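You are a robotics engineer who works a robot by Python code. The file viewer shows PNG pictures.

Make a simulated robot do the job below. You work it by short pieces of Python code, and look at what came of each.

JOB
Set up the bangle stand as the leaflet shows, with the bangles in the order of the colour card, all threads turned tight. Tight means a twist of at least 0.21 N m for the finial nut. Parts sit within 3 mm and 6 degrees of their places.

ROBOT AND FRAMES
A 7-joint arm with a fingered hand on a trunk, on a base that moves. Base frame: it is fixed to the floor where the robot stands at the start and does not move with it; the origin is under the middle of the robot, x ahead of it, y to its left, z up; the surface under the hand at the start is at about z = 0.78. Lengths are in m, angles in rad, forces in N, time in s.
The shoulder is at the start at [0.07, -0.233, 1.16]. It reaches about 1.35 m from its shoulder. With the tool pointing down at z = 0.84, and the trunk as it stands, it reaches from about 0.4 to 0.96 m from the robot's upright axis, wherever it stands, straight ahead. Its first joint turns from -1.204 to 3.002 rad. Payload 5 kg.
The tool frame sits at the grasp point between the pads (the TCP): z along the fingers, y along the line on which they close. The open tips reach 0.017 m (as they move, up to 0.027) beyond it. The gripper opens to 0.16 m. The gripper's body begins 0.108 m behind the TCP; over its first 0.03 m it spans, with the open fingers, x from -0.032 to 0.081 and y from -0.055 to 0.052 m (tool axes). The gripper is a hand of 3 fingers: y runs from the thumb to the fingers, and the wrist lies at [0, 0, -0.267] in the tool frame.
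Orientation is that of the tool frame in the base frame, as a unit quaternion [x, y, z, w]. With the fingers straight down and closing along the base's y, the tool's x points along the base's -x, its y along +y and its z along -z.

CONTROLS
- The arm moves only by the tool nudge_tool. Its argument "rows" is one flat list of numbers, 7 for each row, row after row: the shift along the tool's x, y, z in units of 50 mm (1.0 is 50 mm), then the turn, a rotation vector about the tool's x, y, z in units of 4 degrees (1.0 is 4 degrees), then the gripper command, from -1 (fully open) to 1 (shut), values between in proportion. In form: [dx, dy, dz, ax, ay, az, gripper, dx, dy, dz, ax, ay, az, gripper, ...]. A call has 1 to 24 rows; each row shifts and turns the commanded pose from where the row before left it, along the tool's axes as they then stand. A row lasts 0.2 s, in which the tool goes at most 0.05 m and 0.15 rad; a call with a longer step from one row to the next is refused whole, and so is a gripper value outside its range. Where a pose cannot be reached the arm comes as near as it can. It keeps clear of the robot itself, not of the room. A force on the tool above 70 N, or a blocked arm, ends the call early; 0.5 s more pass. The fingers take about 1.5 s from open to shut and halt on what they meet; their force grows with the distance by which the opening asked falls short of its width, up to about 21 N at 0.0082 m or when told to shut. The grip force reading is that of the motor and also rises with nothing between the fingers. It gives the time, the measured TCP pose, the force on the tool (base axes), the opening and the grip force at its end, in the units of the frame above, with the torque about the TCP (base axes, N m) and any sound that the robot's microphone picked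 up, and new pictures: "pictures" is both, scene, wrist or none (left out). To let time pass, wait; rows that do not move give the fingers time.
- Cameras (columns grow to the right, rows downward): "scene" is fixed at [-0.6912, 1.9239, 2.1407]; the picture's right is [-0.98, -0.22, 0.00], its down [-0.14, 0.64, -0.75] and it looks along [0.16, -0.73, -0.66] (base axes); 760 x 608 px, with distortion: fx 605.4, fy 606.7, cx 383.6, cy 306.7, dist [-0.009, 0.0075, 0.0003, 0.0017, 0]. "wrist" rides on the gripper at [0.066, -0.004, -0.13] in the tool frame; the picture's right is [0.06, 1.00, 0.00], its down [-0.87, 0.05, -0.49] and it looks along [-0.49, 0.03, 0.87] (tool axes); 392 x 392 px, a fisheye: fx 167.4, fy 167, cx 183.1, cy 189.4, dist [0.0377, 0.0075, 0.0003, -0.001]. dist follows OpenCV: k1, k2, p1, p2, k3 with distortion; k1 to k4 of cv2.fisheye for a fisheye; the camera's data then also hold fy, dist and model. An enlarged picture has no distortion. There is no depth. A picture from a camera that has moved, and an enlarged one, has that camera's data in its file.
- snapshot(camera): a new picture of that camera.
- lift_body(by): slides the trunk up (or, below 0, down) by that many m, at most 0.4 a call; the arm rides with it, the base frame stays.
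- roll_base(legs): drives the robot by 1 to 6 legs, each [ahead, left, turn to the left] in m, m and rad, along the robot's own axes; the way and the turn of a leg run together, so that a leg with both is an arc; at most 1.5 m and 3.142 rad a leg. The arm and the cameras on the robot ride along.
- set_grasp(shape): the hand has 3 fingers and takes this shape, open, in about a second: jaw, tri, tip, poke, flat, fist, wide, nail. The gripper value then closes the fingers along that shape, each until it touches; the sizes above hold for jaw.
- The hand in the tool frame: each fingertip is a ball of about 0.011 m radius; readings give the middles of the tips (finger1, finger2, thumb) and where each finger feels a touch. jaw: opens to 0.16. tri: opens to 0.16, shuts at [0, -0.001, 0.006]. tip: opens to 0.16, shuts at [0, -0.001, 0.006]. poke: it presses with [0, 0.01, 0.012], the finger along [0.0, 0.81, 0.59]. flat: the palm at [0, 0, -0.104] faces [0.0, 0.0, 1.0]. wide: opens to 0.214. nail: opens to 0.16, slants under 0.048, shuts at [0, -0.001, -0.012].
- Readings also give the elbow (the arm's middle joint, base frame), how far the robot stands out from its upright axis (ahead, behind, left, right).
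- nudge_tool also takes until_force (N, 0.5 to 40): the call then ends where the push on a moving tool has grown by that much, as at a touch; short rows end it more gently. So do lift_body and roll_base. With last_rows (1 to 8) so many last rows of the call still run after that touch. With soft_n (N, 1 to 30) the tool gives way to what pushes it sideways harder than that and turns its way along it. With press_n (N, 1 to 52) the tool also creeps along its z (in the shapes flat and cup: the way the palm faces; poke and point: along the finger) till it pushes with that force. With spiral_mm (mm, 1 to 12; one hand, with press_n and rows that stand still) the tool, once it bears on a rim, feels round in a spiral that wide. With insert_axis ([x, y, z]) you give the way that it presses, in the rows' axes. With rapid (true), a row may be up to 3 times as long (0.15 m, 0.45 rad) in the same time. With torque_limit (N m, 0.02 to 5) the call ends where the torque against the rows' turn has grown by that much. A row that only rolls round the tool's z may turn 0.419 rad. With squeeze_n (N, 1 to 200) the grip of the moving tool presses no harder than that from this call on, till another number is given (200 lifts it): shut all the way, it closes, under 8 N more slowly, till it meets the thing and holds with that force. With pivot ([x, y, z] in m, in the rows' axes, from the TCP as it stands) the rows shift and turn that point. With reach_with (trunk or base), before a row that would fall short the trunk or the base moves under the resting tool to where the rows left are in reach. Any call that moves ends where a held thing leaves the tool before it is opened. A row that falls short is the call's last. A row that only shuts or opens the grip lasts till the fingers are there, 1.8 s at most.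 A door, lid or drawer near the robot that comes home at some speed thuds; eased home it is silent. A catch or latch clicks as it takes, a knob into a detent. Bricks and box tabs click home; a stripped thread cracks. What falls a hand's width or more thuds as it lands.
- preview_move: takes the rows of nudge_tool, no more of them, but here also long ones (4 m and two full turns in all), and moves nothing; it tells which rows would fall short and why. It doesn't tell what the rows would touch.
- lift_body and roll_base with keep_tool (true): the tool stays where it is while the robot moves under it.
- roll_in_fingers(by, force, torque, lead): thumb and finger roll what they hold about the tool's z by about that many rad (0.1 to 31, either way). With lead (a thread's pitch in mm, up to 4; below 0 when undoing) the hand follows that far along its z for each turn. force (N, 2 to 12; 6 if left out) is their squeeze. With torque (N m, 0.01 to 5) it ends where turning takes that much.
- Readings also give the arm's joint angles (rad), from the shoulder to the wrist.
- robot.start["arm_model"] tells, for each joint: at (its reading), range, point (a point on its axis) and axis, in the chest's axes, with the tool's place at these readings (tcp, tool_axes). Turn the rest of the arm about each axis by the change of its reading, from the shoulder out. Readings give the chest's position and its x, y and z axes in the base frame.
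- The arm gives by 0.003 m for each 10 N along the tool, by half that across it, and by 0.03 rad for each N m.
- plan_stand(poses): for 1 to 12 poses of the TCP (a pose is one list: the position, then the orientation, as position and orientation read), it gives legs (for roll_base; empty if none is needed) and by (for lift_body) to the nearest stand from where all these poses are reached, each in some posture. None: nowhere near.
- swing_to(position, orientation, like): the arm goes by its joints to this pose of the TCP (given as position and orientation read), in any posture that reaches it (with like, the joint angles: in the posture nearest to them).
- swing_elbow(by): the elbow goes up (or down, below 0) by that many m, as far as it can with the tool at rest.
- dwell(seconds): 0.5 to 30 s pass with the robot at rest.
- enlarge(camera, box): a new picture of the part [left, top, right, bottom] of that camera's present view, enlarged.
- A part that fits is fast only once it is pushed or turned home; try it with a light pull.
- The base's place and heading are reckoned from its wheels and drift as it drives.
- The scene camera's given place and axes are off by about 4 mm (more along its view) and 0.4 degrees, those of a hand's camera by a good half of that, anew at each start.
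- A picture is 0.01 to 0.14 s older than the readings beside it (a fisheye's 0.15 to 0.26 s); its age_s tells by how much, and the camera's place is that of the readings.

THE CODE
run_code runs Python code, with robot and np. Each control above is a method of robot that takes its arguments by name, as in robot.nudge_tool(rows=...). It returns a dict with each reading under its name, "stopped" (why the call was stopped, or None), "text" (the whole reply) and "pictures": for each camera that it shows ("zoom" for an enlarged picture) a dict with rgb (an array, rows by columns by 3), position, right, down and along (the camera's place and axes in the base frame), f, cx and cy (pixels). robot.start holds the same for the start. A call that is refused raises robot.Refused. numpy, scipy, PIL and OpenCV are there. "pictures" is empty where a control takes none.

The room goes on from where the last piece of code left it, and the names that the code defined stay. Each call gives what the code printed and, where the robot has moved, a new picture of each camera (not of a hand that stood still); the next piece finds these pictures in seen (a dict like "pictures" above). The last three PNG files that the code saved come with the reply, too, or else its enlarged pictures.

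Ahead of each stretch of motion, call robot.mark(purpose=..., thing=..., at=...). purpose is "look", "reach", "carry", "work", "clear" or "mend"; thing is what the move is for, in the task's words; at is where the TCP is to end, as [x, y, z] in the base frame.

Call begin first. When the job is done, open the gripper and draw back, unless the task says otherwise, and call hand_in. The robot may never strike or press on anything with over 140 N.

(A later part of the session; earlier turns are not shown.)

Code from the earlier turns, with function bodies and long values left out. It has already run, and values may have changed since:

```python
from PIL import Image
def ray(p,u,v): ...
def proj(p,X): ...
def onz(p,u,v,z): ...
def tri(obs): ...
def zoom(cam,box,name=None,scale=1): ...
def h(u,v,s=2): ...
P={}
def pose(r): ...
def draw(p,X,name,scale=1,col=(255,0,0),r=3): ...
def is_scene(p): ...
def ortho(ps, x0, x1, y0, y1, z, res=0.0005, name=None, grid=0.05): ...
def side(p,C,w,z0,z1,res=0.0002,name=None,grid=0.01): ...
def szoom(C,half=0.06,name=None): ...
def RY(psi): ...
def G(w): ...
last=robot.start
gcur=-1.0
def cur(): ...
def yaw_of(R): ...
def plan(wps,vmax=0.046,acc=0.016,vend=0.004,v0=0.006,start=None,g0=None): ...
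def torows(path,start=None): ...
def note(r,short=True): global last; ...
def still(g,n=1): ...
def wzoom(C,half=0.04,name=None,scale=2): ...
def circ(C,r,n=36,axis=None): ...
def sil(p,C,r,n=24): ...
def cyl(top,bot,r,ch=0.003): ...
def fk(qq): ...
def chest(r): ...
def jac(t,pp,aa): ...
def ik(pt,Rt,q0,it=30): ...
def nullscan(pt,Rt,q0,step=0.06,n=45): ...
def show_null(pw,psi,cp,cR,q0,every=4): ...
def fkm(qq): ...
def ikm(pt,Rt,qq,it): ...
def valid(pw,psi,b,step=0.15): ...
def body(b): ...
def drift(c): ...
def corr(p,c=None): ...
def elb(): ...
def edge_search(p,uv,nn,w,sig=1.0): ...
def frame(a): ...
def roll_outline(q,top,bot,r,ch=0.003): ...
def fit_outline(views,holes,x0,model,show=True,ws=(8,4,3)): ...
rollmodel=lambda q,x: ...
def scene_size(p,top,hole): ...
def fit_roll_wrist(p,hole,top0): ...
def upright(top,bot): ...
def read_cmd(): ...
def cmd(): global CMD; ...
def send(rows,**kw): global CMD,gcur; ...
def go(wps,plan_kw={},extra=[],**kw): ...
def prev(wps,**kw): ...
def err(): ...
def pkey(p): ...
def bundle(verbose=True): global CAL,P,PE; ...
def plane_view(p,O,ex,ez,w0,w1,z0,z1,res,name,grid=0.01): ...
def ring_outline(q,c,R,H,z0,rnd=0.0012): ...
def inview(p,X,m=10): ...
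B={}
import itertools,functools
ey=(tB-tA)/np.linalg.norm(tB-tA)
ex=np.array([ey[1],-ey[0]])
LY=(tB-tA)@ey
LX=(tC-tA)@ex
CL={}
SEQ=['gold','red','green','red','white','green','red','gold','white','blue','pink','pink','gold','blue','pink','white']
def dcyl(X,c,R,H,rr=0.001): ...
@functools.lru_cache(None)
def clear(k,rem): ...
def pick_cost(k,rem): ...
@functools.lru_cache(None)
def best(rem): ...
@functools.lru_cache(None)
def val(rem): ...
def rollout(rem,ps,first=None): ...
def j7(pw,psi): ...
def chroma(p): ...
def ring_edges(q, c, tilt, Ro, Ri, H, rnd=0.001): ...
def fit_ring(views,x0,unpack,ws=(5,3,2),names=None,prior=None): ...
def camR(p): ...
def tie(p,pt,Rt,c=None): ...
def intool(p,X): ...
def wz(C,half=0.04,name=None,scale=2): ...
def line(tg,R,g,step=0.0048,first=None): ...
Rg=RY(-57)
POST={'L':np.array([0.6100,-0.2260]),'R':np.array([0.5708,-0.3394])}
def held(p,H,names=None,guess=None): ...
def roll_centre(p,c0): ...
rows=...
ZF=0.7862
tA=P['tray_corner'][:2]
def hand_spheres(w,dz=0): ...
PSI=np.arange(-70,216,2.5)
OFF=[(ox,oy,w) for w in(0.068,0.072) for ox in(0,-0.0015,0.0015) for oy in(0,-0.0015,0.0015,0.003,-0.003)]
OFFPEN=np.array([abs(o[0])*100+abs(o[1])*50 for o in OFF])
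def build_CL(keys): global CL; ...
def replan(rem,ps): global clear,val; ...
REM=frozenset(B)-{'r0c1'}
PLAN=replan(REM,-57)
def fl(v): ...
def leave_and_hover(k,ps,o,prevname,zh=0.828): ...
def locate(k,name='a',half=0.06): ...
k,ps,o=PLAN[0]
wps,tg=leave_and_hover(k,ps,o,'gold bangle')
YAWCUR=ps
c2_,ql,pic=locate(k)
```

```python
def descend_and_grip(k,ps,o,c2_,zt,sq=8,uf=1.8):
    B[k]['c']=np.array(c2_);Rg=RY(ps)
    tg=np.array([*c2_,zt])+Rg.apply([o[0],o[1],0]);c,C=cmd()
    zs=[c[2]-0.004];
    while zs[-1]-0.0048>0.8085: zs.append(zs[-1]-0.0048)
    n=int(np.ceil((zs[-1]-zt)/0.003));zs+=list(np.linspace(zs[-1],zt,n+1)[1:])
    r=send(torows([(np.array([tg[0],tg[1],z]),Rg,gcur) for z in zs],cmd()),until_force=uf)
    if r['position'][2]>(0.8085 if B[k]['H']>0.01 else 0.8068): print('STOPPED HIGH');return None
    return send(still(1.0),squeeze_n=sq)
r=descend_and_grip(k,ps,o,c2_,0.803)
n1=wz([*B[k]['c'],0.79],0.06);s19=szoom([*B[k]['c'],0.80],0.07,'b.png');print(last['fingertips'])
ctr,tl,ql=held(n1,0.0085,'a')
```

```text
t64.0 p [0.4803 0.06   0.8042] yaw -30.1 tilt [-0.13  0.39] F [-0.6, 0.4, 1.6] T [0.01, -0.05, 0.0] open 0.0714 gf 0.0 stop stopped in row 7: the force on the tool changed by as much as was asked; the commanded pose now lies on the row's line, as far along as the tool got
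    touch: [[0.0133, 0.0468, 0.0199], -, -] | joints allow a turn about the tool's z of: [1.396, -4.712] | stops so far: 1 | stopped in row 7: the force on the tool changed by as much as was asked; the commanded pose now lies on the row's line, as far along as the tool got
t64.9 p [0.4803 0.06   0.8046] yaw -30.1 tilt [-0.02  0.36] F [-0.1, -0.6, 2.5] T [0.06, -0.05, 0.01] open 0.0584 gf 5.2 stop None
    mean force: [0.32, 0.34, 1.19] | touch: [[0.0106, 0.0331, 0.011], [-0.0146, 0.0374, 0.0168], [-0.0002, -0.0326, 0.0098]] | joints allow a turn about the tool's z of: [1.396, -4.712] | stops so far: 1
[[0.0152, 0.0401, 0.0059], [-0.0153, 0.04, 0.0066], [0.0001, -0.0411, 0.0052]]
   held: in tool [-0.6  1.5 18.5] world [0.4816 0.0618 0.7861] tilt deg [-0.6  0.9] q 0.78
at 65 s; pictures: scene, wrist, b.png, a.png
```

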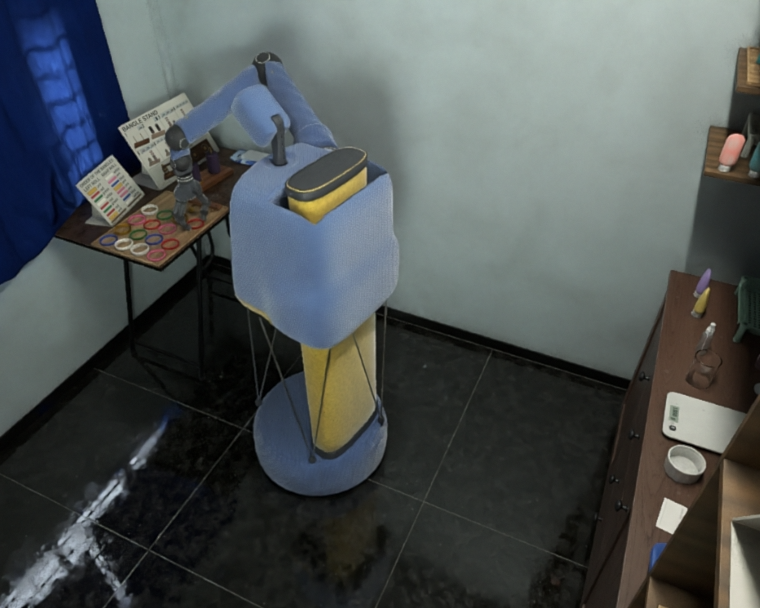

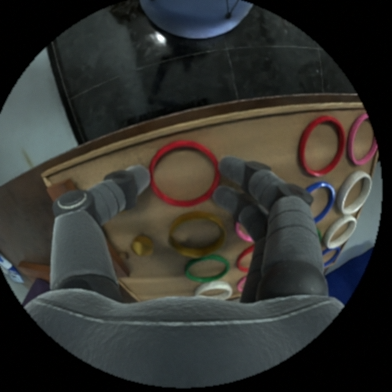

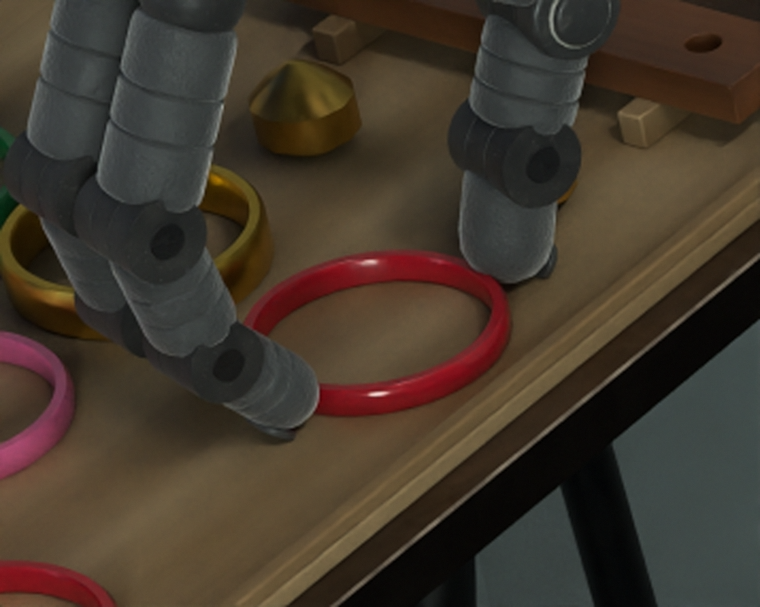

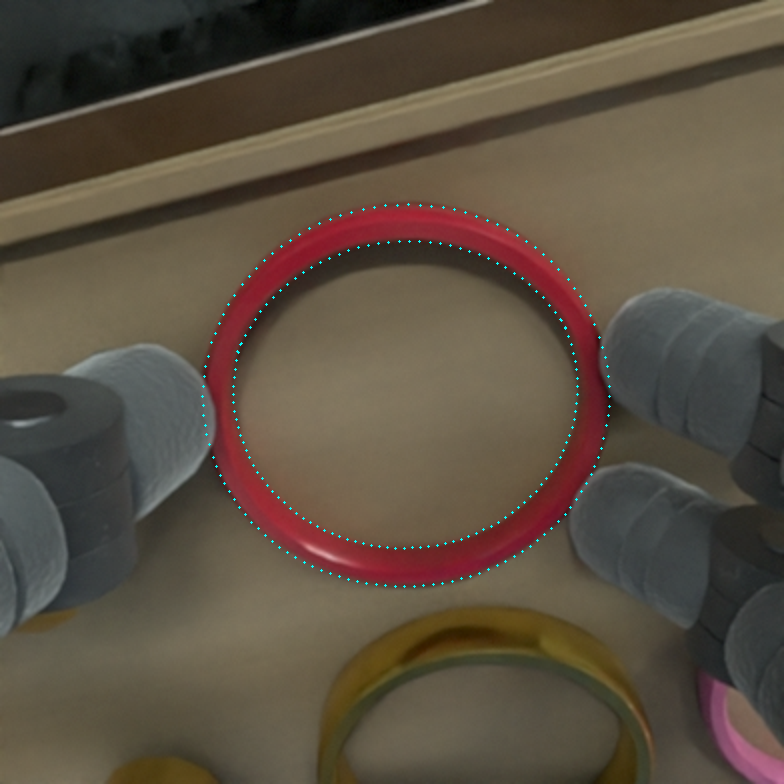

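```python
c,C=cmd()
robot.mark(purpose='carry',thing='red bangle onto the left roll',at=[0.611,-0.2267,0.836])
r=send(torows([(c+[0,0,z],C,1.0) for z in (0.002,0.006,0.012,0.02)],cmd())+still(1.0))
n2=wz(cur()[0]-[0,0,0.014],0.06);ctr,tl,ql=held(n2,0.0085,'a');print(last['fingertips'])
s19=szoom(cur()[0],0.07,'b.png')
```

```text
t66.2 p [0.4807 0.0588 0.8134] yaw -30.1 tilt [-0.16  0.28] F [0.1, 0.3, -0.3] T [0.02, 0.03, 0.0] open 0.0364 gf 0.1 stop stopped in row 4: the held thing left the tool; the commanded pose is now the measured one
    joints allow a turn about the tool's z of: [1.396, -4.538] | stops so far: 1 | stopped in row 4: the held thing left the tool; the commanded pose is now the measured one
   held: in tool [ 0.9  2.1 19.2] world [0.4805 0.0606 0.7943] tilt deg [-9.7  3.3] q 0.42
[[0.0153, 0.0298, 0.0062], [-0.0146, 0.0298, 0.0081], [0.0002, -0.0288, 0.0051]]
at 67 s; pictures: scene, wrist, a.png, b.png
```

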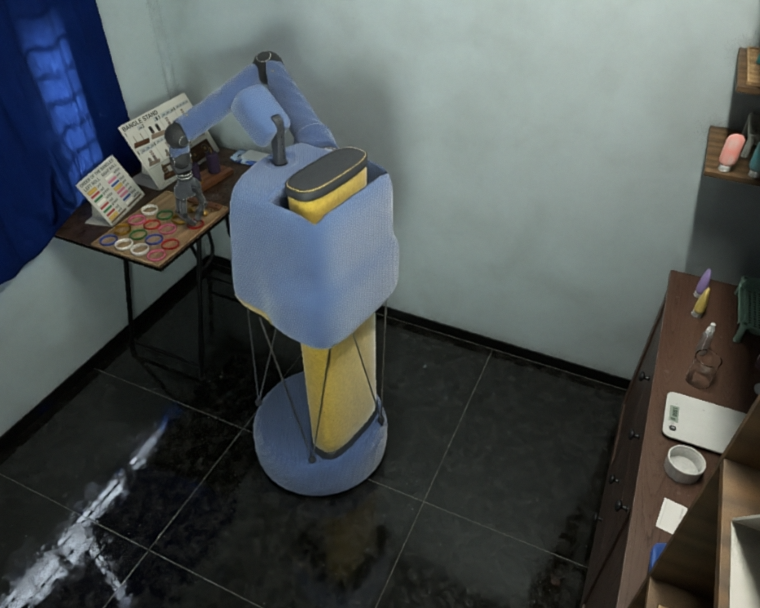

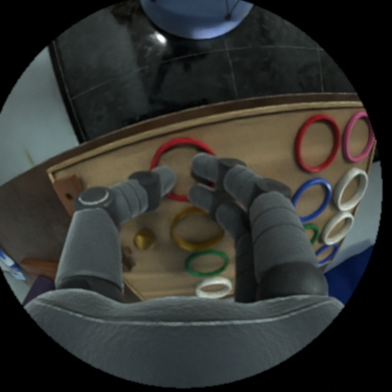

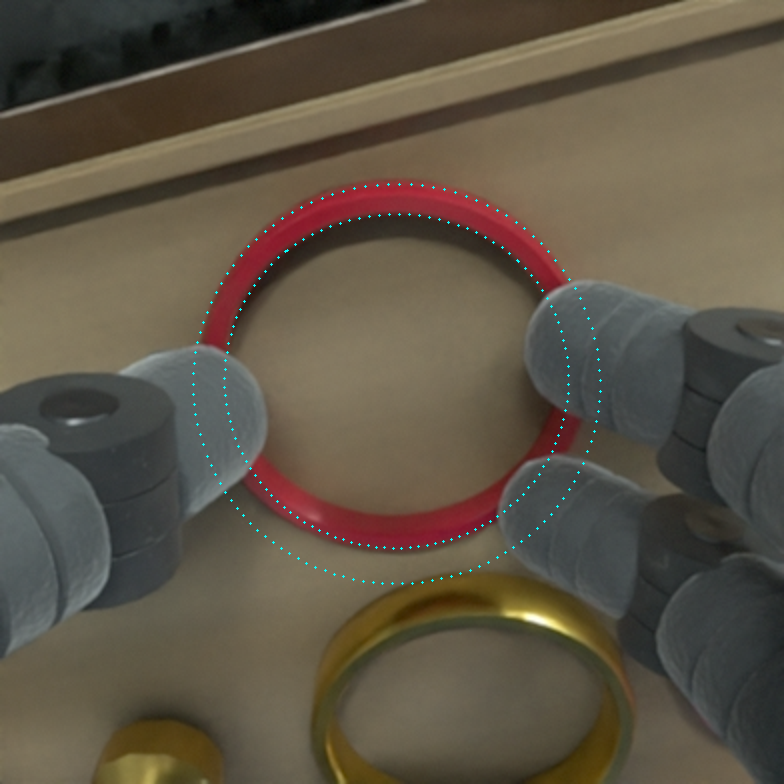

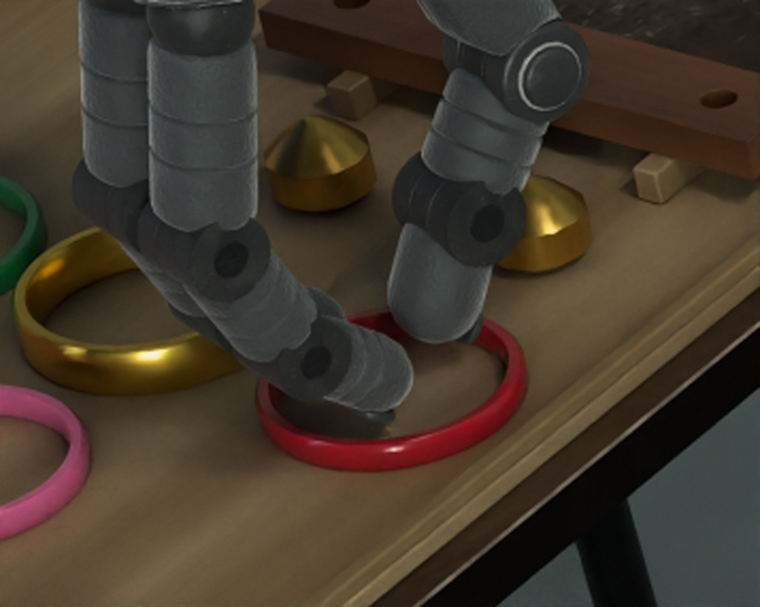

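```python
robot.mark(purpose='mend',thing='red bangle, grip anew with the nails',at=[0.4815,0.0615,0.805])
c,C=cmd();Rg=RY(-30)
r=send(torows([(np.array([0.481,0.060,0.825]),Rg,G(0.05)),(np.array([0.4815,0.0615,0.845]),Rg,G(0.07))],cmd()))
r=note(robot.set_grasp(shape='nail'));gcur=-1.0;print(r['fingertips'])
r=send(still(G(0.068)));print(r['fingertips'])
p,R=cur();s20=szoom(p+[0,0,0.02],0.08,'a.png')
plane_view(s20,p+R.apply([0.015,0,0]),R.apply([0,-1,0]),R.apply([0,0,-1]),-0.1,0.1,-0.04,0.08,0.0002,'b.png')
```

```text
t68.2 p [0.4828 0.0628 0.8456] yaw -30.1 tilt [-0.05  0.25] F [-0.1, -0.2, 0.6] T [-0.04, 0.0, 0.01] open 0.0588 gf 0.1 stop None
    joints allow a turn about the tool's z of: [1.396, -4.712] | stops so far: 1
t69.2 p [0.483  0.0618 0.8453] yaw -30.1 tilt [-0.16  0.28] F [0.5, -0.1, -0.4] T [0.03, 0.0, -0.01] open 0.1594 gf 0.1 stop None
    stops so far: 1
[[0.014, 0.0903, 0.0074], [-0.0149, 0.0893, 0.0066], [0.0, -0.0894, 0.0061]]
t71.4 p [0.483  0.0618 0.8453] yaw -30.1 tilt [-0.16  0.28] F [-1.0, 0.0, -0.3] T [-0.02, 0.02, 0.0] open 0.0679 gf 0.0 stop None
    mean force: [-0.04, -0.11, 0.04] | joints allow a turn about the tool's z of: [1.396, -4.712] | stops so far: 1
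[[0.0149, 0.0453, 0.003], [-0.0146, 0.0448, 0.0031], [0.0, -0.0466, 0.0018]]
at 71 s; pictures: scene, wrist, a.png, b.png
```

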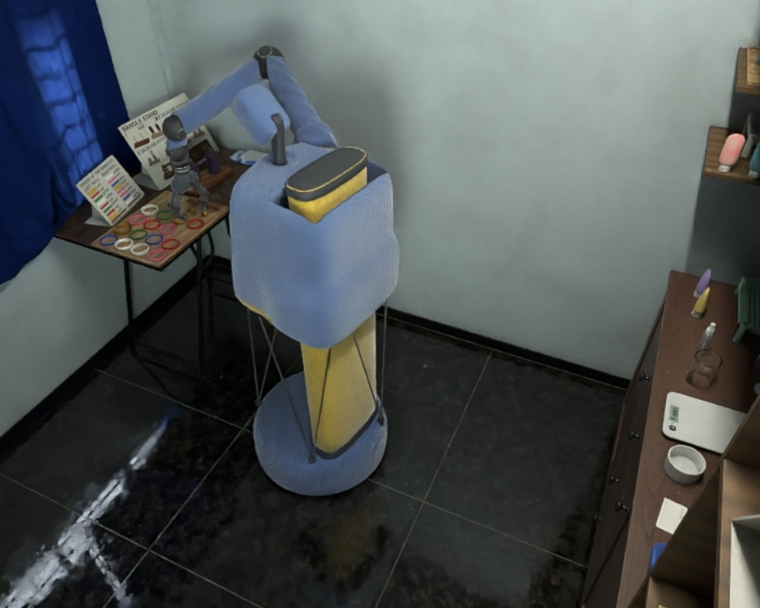

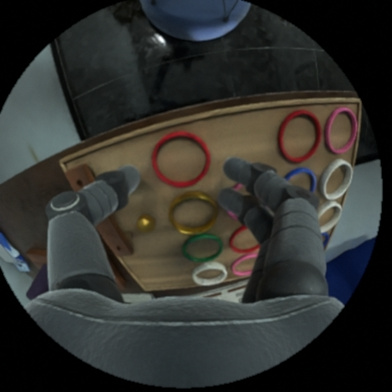

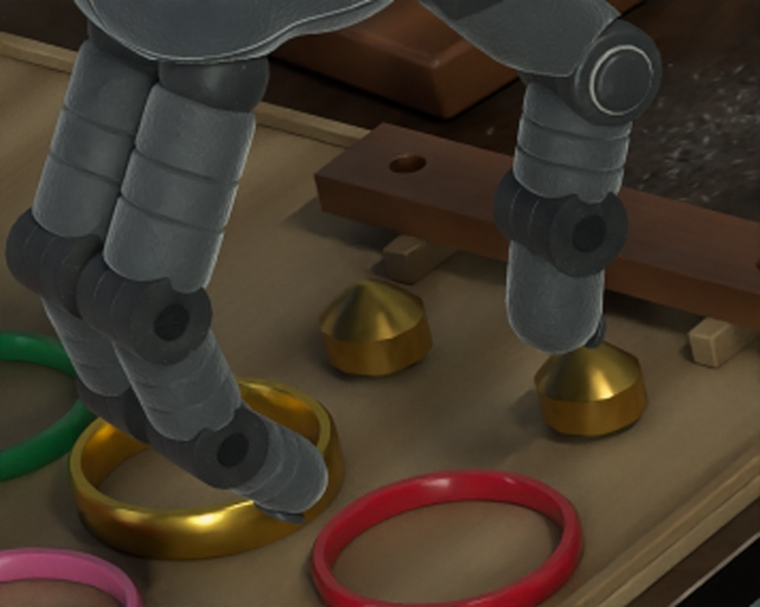

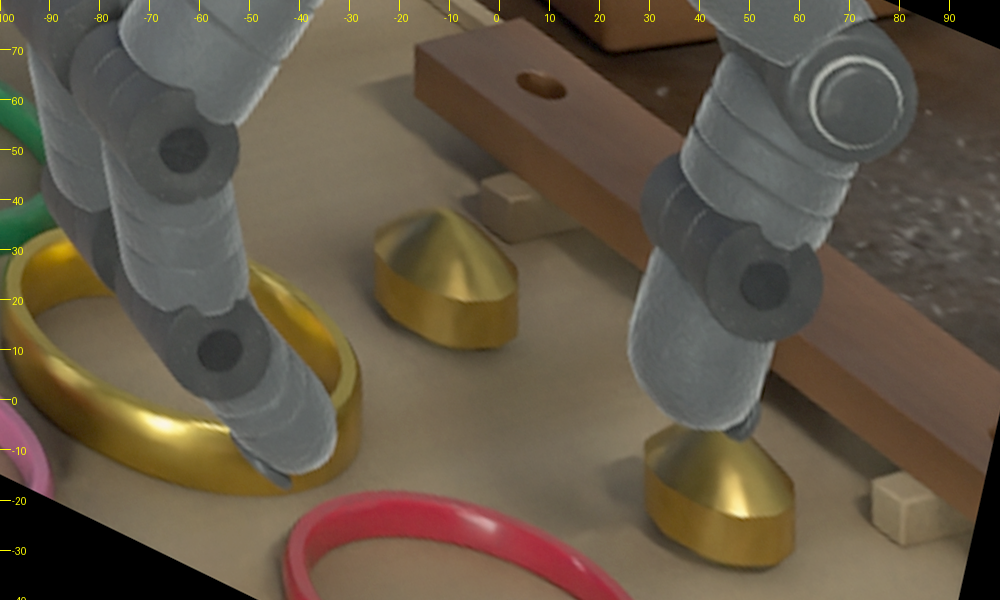

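```python
r=send(still(G(0.059))+still(G(0.059)));print(r['fingertips'])
p,R=cur();s21=szoom(p+[0,0,0.005],0.055,'a.png')
plane_view(s21,p+R.apply([0.015,0,0]),R.apply([0,-1,0]),R.apply([0,0,-1]),-0.08,0.08,-0.03,0.06,0.00016,'b.png')
n3=wz(p,0.06,'c.png')
```

```text
t73.1 p [0.483  0.0618 0.8453] yaw -30.1 tilt [-0.16  0.28] F [-0.7, 0.6, 0.1] T [0.03, 0.01, 0.01] open 0.0604 gf 0.0 stop None
    mean force: [-0.14, 0.0, 0.37] | joints allow a turn about the tool's z of: [1.396, -4.712] | stops so far: 1
[[0.0149, 0.0399, -0.0043], [-0.0145, 0.0385, -0.0025], [-0.0003, -0.0398, -0.0049]]
at 73 s; pictures: scene, wrist, a.png, b.png, c.png
```

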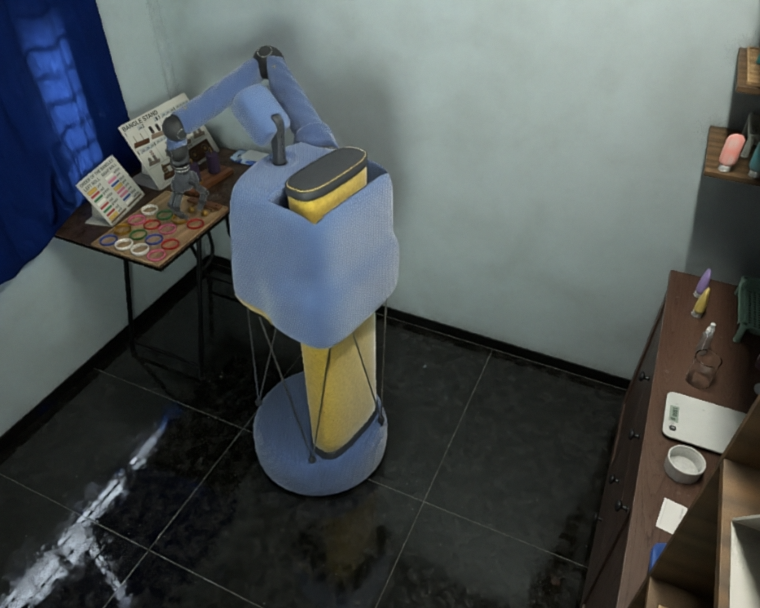

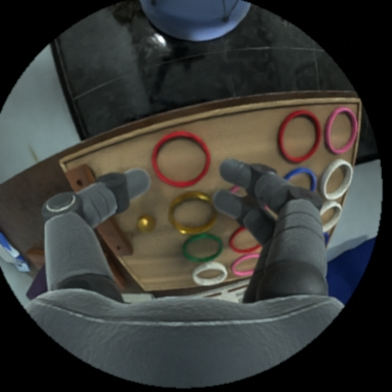

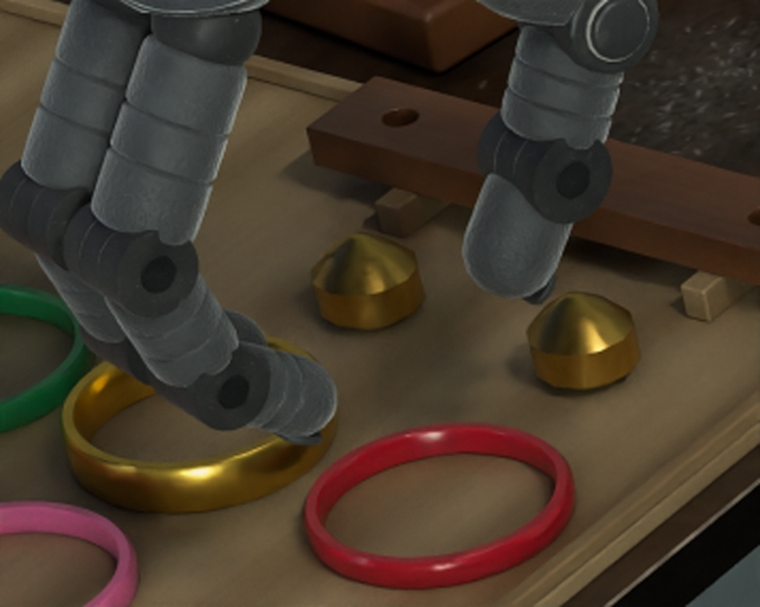

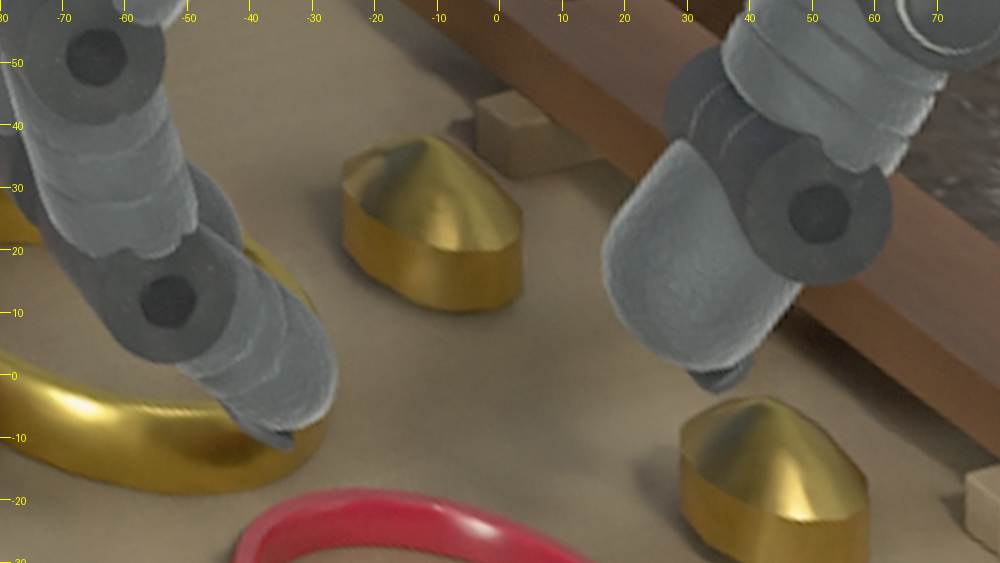

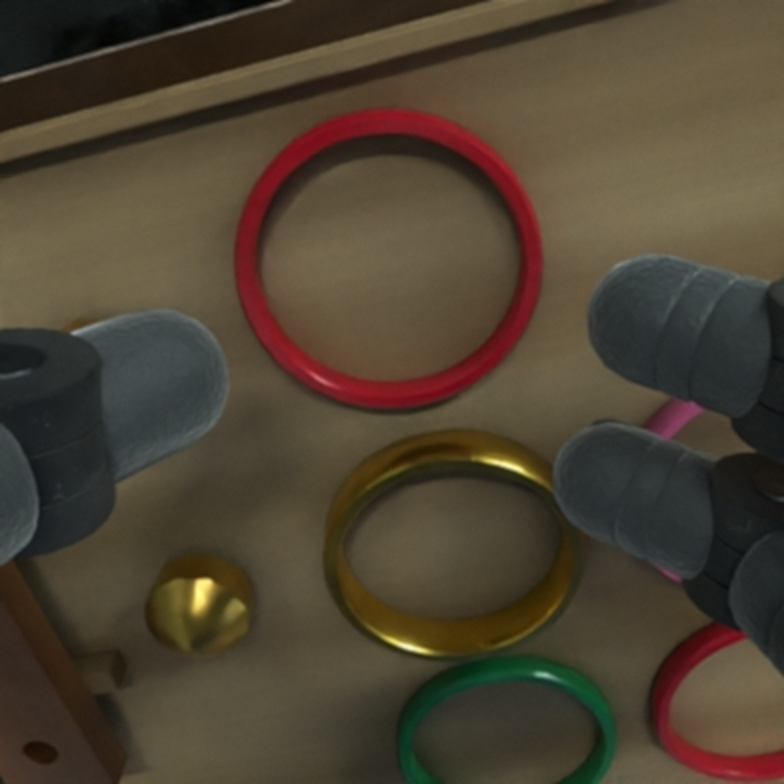

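```python
x,ql=fit_ring([n3],[0.4816,0.0618],lambda x:(np.array([*x,ZF]),(0,0),0.0342,0.0298,0.0085),ws=(8,5,3,2));print(x,ql)
B['r0c0']['c']=x
r=note(robot.set_grasp(shape='jaw'));gcur=-1.0
Rg=RY(-30);tg=np.array([*x,0.803])+Rg.apply([0,-0.0008,0]);g=G(0.066)
c,C=cmd()
r=send(torows([(np.array([tg[0],tg[1],z]),Rg,g) for z in (0.843,0.840,0.836,0.831,0.825,0.819,0.814)],cmd()))
r=send(torows([(np.array([tg[0],tg[1],z]),Rg,g) for z in (0.811,0.808,0.806,0.804,0.802)],cmd()),until_force=1.5)
r=send(still(1.0),squeeze_n=3);print(r['fingertips'])
s22=szoom([*x,0.795],0.05,'a.png')
```

```text
[0.48042951 0.06103385] 0.82
t74.0 p [0.483  0.0619 0.8453] yaw -30.1 tilt [-0.16  0.28] F [0.9, -0.2, -0.6] T [-0.04, 0.01, 0.01] open 0.1501 gf 0.0 stop None
    stops so far: 1
t76.0 p [0.4811 0.0626 0.8135] yaw -30.1 tilt [-0.16  0.28] F [-0.7, -0.5, 0.4] T [0.02, 0.01, 0.02] open 0.0715 gf 0.0 stop None
    joints allow a turn about the tool's z of: [1.396, -4.712] | stops so far: 1
t77.5 p [0.4823 0.0623 0.8038] yaw -30.1 tilt [-0.13  0.39] F [0.4, -0.2, 1.6] T [0.04, -0.01, -0.01] open 0.066 gf 0.0 stop stopped in row 5: the force on the tool changed by as much as was asked; the commanded pose now lies on the row's line, as far along as the tool got
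    touch: [-, [-0.0166, 0.0437, 0.0191], -] | joints allow a turn about the tool's z of: [1.396, -4.712] | stops so far: 1 | stopped in row 5: the force on the tool changed by as much as was asked; the commanded pose now lies on the row's line, as far along as the tool got
t78.2 p [0.4825 0.0624 0.8041] yaw -30.1 tilt [-0.05  0.25] F [-0.5, -0.7, 2.6] T [-0.01, -0.02, 0.01] open 0.058 gf 3.4 stop None
    mean force: [-0.04, 0.69, 1.6] | touch: [[0.0114, 0.0339, 0.0132], [-0.0137, 0.0335, 0.0138], [-0.0009, -0.0352, 0.0119]] | joints allow a turn about the tool's z of: [1.396, -4.712] | stops so far: 1
[[0.015, 0.0392, 0.0056], [-0.0156, 0.0394, 0.006], [0.0006, -0.042, 0.0054]]
at 78 s; pictures: scene, wrist, a.png
```

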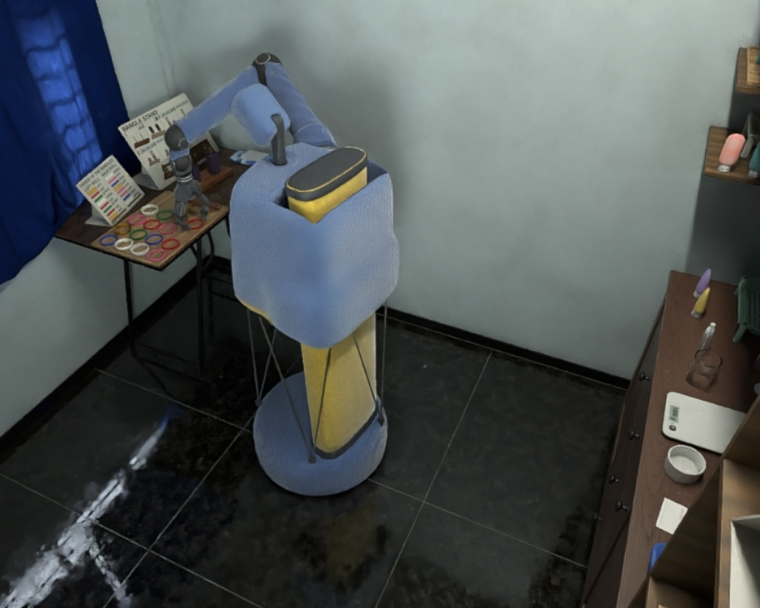

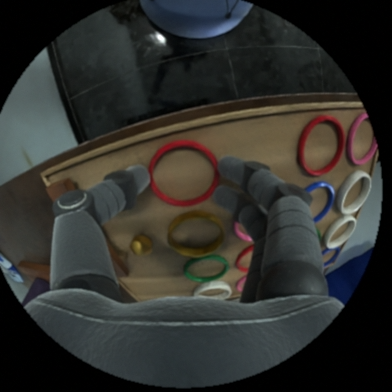

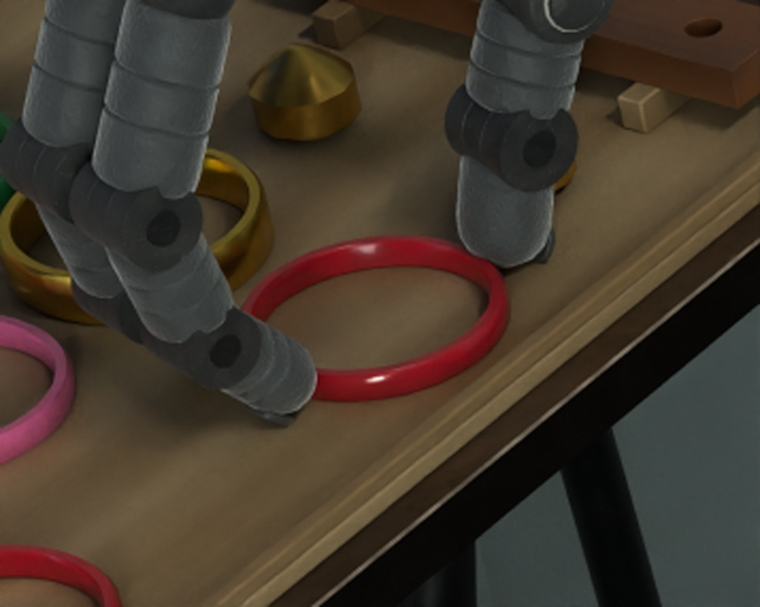

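```python
c,C=cmd();print(c)
r=send(torows([(c-[0,0,z],C,1.0) for z in (0.002,0.004,0.006,0.008)],cmd()),until_force=14);print(r['fingertips'])
s23=szoom([*x,0.795],0.05,'a.png')
d_=np.abs(s23['rgb'].astype(int)-s22['rgb']).sum(2)
Image.fromarray(np.dstack([s22['rgb'][...,1]*2,s23['rgb'][...,1]*2,s23['rgb'][...,1]*2]).clip(0,255).astype(np.uint8)).save('b.png')
```

```text
[0.48065759 0.06230428 0.80496667]
t79.8 p [0.4821 0.0623 0.8039] yaw -30.1 tilt [0.29 0.63] F [1.5, -0.7, 2.1] T [0.03, 0.0, -0.04] open 0.058 gf 3.0 stop stopped in row 4: the force on the tool changed by as much as was asked; the commanded pose now lies on the row's line, as far along as the tool got
    touch: [[0.0119, 0.0348, 0.0124], [-0.0121, 0.034, 0.0121], [0.0003, -0.0327, 0.0099]] | joints allow a turn about the tool's z of: [1.396, -4.712] | stops so far: 1 | stopped in row 4: the force on the tool changed by as much as was asked; the commanded pose now lies on the row's line, as far along as the tool got
[[0.0151, 0.0392, 0.0068], [-0.0145, 0.04, 0.0061], [0.0006, -0.0403, 0.005]]
at 80 s; pictures: scene, wrist, a.png, b.png
```

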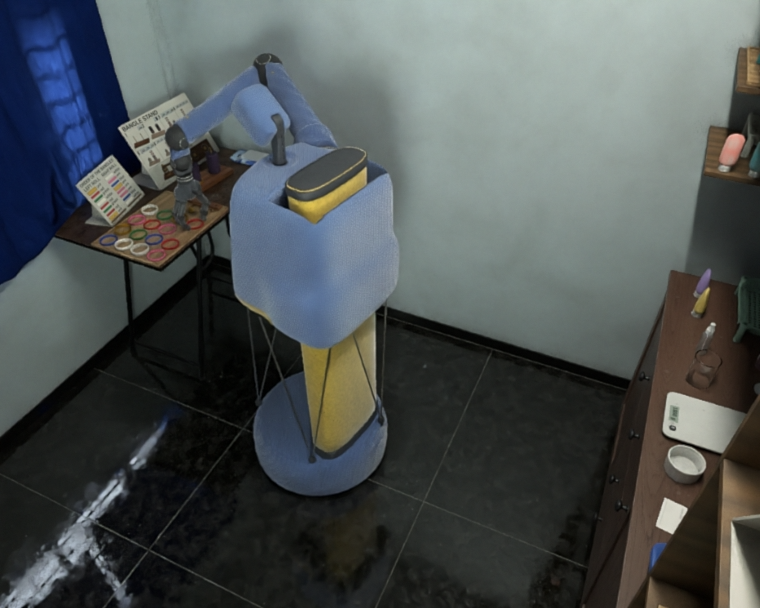

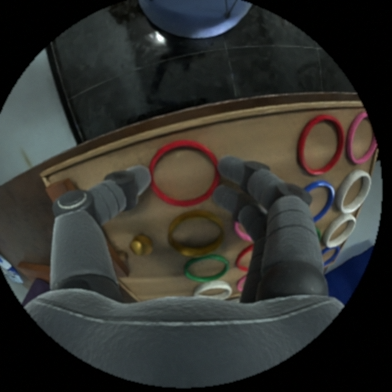

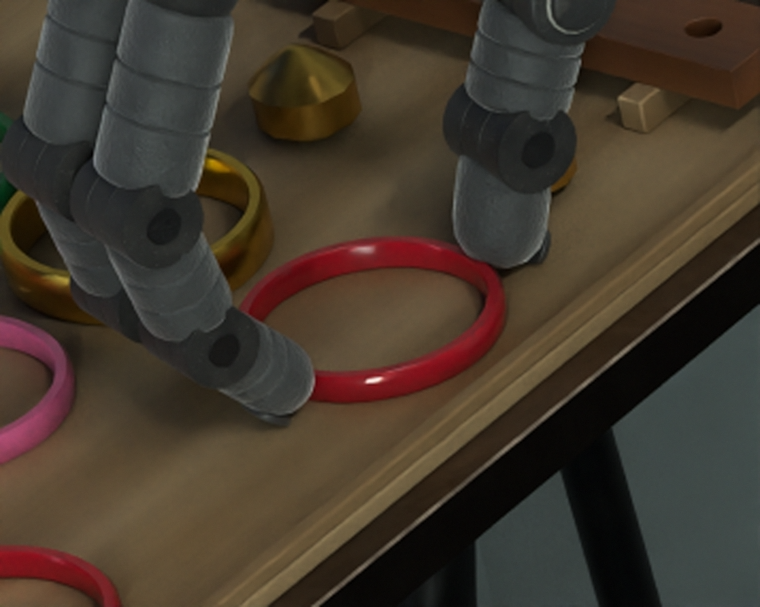

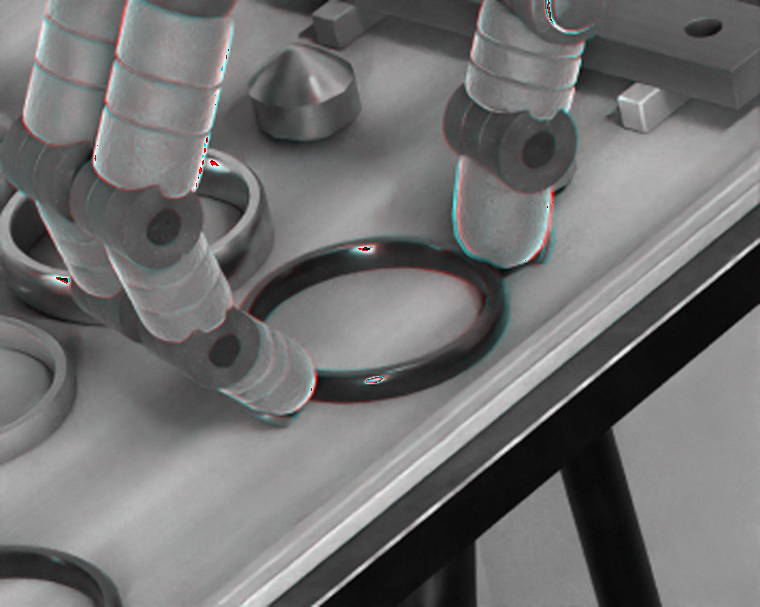

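```python
c,C=cmd();print(c)
r=send(torows([(c+[0,0,z],C,1.0) for z in (0.001,0.002,0.003,0.005,0.008)],cmd())+still(1.0));print(r['fingertips'])
s24=szoom([*x,0.795],0.05,'a.png')
```

```text
[0.4815296  0.06190527 0.80330254]
t81.4 p [0.4807 0.0609 0.8112] yaw -30.0 tilt [-0.25 -0.05] F [0.7, 0.7, 1.7] T [-0.02, -0.03, 0.02] open 0.0401 gf 0.7 stop stopped in row 6: the held thing left the tool; the commanded pose is now the measured one
    touch: [[0.0086, 0.0314, 0.0178], [-0.0092, 0.0314, 0.0176], [0.0064, -0.0351, 0.0186]] | joints allow a turn about the tool's z of: [1.396, -4.712] | stops so far: 1 | stopped in row 6: the held thing left the tool; the commanded pose is now the measured one
[[0.0147, 0.0315, 0.006], [-0.0148, 0.0316, 0.006], [0.0004, -0.0323, 0.0053]]
at 81 s; pictures: scene, wrist, a.png
```

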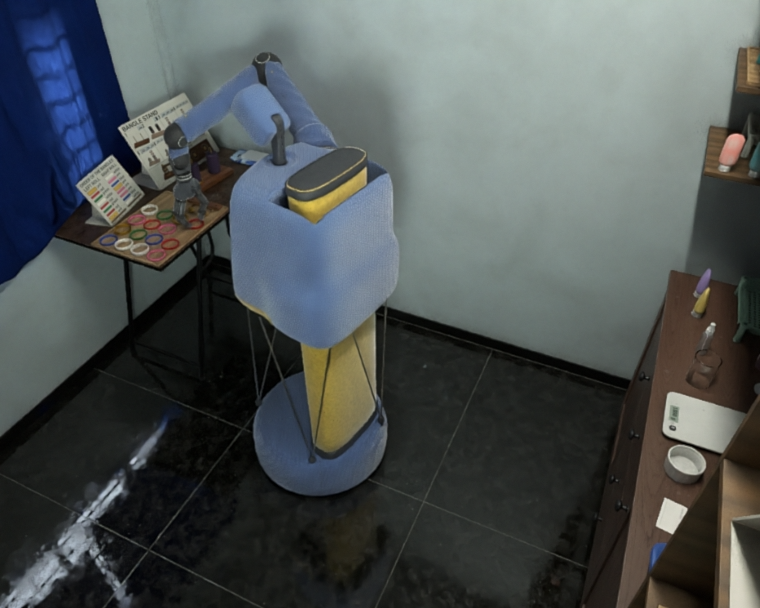

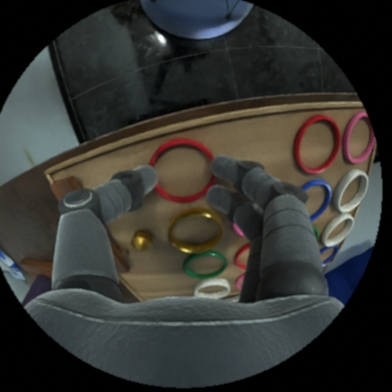

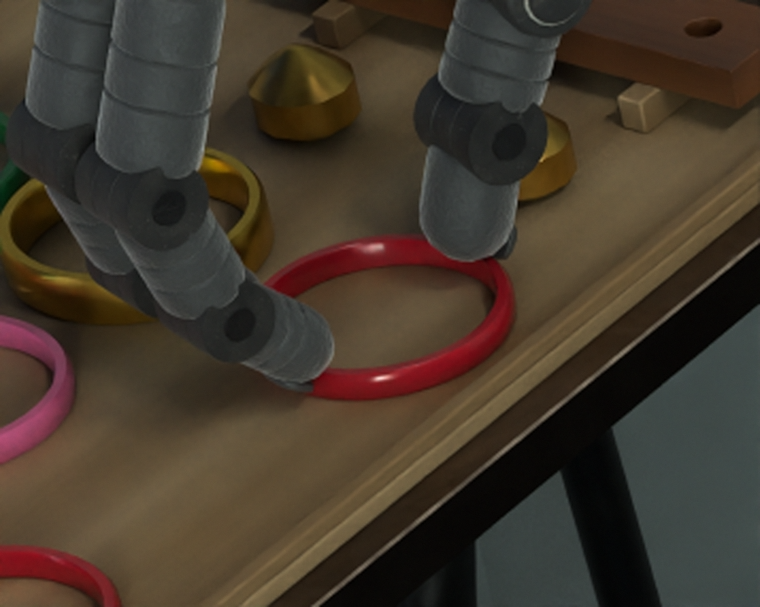

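```python
n4=wz([*x,0.79],0.06)
x,ql=fit_ring([n4],x,lambda x:(np.array([*x,ZF]),(0,0),0.0342,0.0298,0.0085),ws=(8,5,3,2));print(x,ql,intool(n4,np.array([*x,ZF])))
B['r0c0']['c']=x
WN=0.048;g=G(WN)
r=send(still(g))
tg=np.array([*x,0.81])+Rg.apply([0,0.0015,0]);c,C=cmd();print(c,tg)
r=send(torows([(np.array([tg[0],tg[1],z]),Rg,g) for z in (0.8105,0.8095,0.8085,0.8075,0.8065)],cmd()),until_force=1.2);print(r['fingertips'])
r=send(still(1.0),squeeze_n=5);print(r['fingertips'])
s25=szoom([*x,0.795],0.05,'a.png')
```

```text
[0.48105388 0.06216244] 0.66 [-7.61078973e-06  1.70137667e-04  2.51800497e-02]
t82.2 p [0.4806 0.061  0.8111] yaw -30.0 tilt [-0.25 -0.05] F [0.4, -0.8, 0.8] T [0.0, -0.01, -0.03] open 0.0471 gf 0.1 stop None
    mean force: [0.23, -0.12, 0.3] | joints allow a turn about the tool's z of: [1.396, -4.712] | stops so far: 1
[0.48127747 0.06240808 0.81111667] [0.48180388 0.06346147 0.81      ]
t83.3 p [0.4815 0.064  0.8095] yaw -30.0 tilt [-0.25 -0.05] F [-1.2, -0.1, 1.5] T [-0.03, 0.04, -0.01] open 0.0472 gf 0.1 stop stopped in row 3: the force on the tool changed by as much as was asked; the commanded pose now lies on the row's line, as far along as the tool got
    touch: [-, -, [-0.0001, -0.0356, 0.0165]] | joints allow a turn about the tool's z of: [1.396, -4.712] | stops so far: 1 | stopped in row 3: the force on the tool changed by as much as was asked; the commanded pose now lies on the row's line, as far along as the tool got
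[[0.0152, 0.0336, 0.0056], [-0.0153, 0.0336, 0.0061], [0.0003, -0.0357, 0.0052]]
t84.2 p [0.4818 0.0637 0.8096] yaw -30.0 tilt [-0.25 -0.05] F [-0.6, -0.5, 1.8] T [0.0, -0.02, 0.0] open 0.0404 gf 5.0 stop None
    mean force: [-0.11, 0.07, 1.37] | touch: [[0.0095, 0.0301, 0.0183], [-0.0093, 0.0299, 0.0177], [0.0058, -0.0347, 0.0184]] | joints allow a turn about the tool's z of: [1.396, -4.712] | stops so far: 1
[[0.0151, 0.0316, 0.0072], [-0.0141, 0.032, 0.0055], [0.0004, -0.0321, 0.0053]]
at 84 s; pictures: scene, wrist, a.png
```

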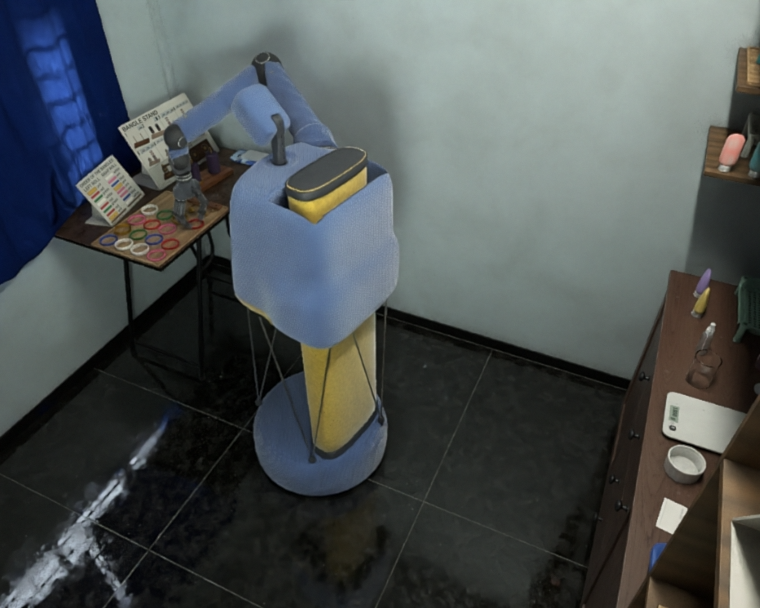

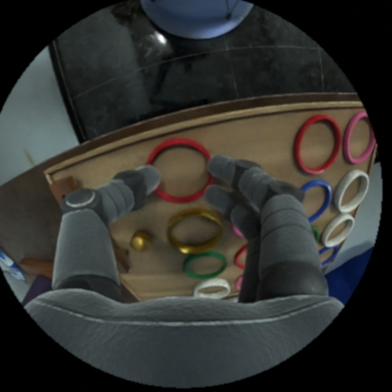

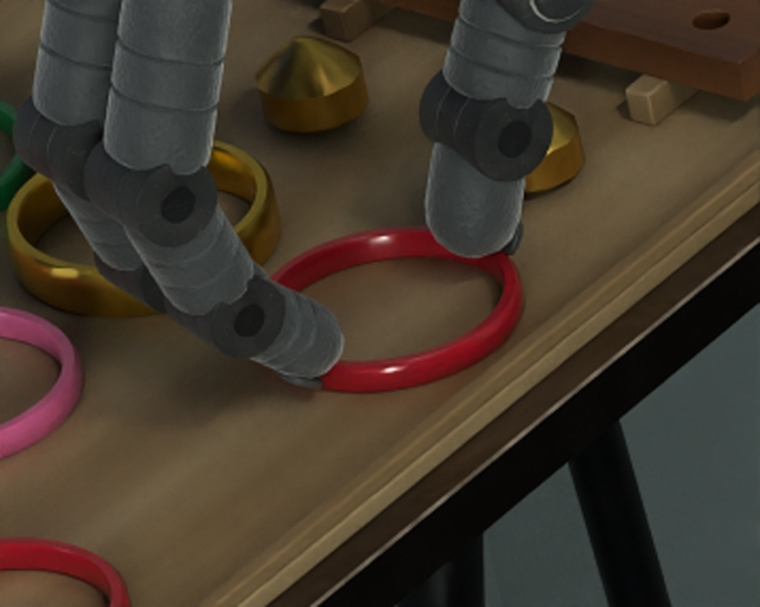

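```python
c,C=cmd();print(c)
r=send(torows([(c+[0,0,z],C,1.0) for z in (0.002,0.005,0.010,0.016)],cmd())+still(1.0,2));print(r['fingertips'])
s26=szoom([*x,0.805],0.05,'b.png')
n5=wz(cur()[0]-[0,0,0.02],0.06);ctr,tl,ql=held(n5,0.0085,'a',guess=[0,-0.0015,0.025])
```

```text
[0.48114471 0.0632068  0.80997013]
t85.4 p [0.4815 0.0637 0.8269] yaw -30.0 tilt [-0.25 -0.05] F [0.5, -0.2, 0.6] T [-0.02, -0.03, -0.02] open 0.0404 gf 4.7 stop None
    mean force: [-0.16, 0.19, 0.1] | touch: [[0.0098, 0.0296, 0.0186], [-0.009, 0.0299, 0.0178], [0.0054, -0.0351, 0.0183]] | joints allow a turn about the tool's z of: [1.396, -4.712] | stops so far: 1
[[0.0148, 0.0326, 0.0072], [-0.0155, 0.032, 0.0071], [0.0004, -0.0321, 0.0053]]
   held: in tool [-0.5 -2.  26.3] world [0.4808 0.0611 0.8001] tilt deg [-3.2  0.5] q 0.57
at 85 s; pictures: scene, wrist, b.png, a.png
```

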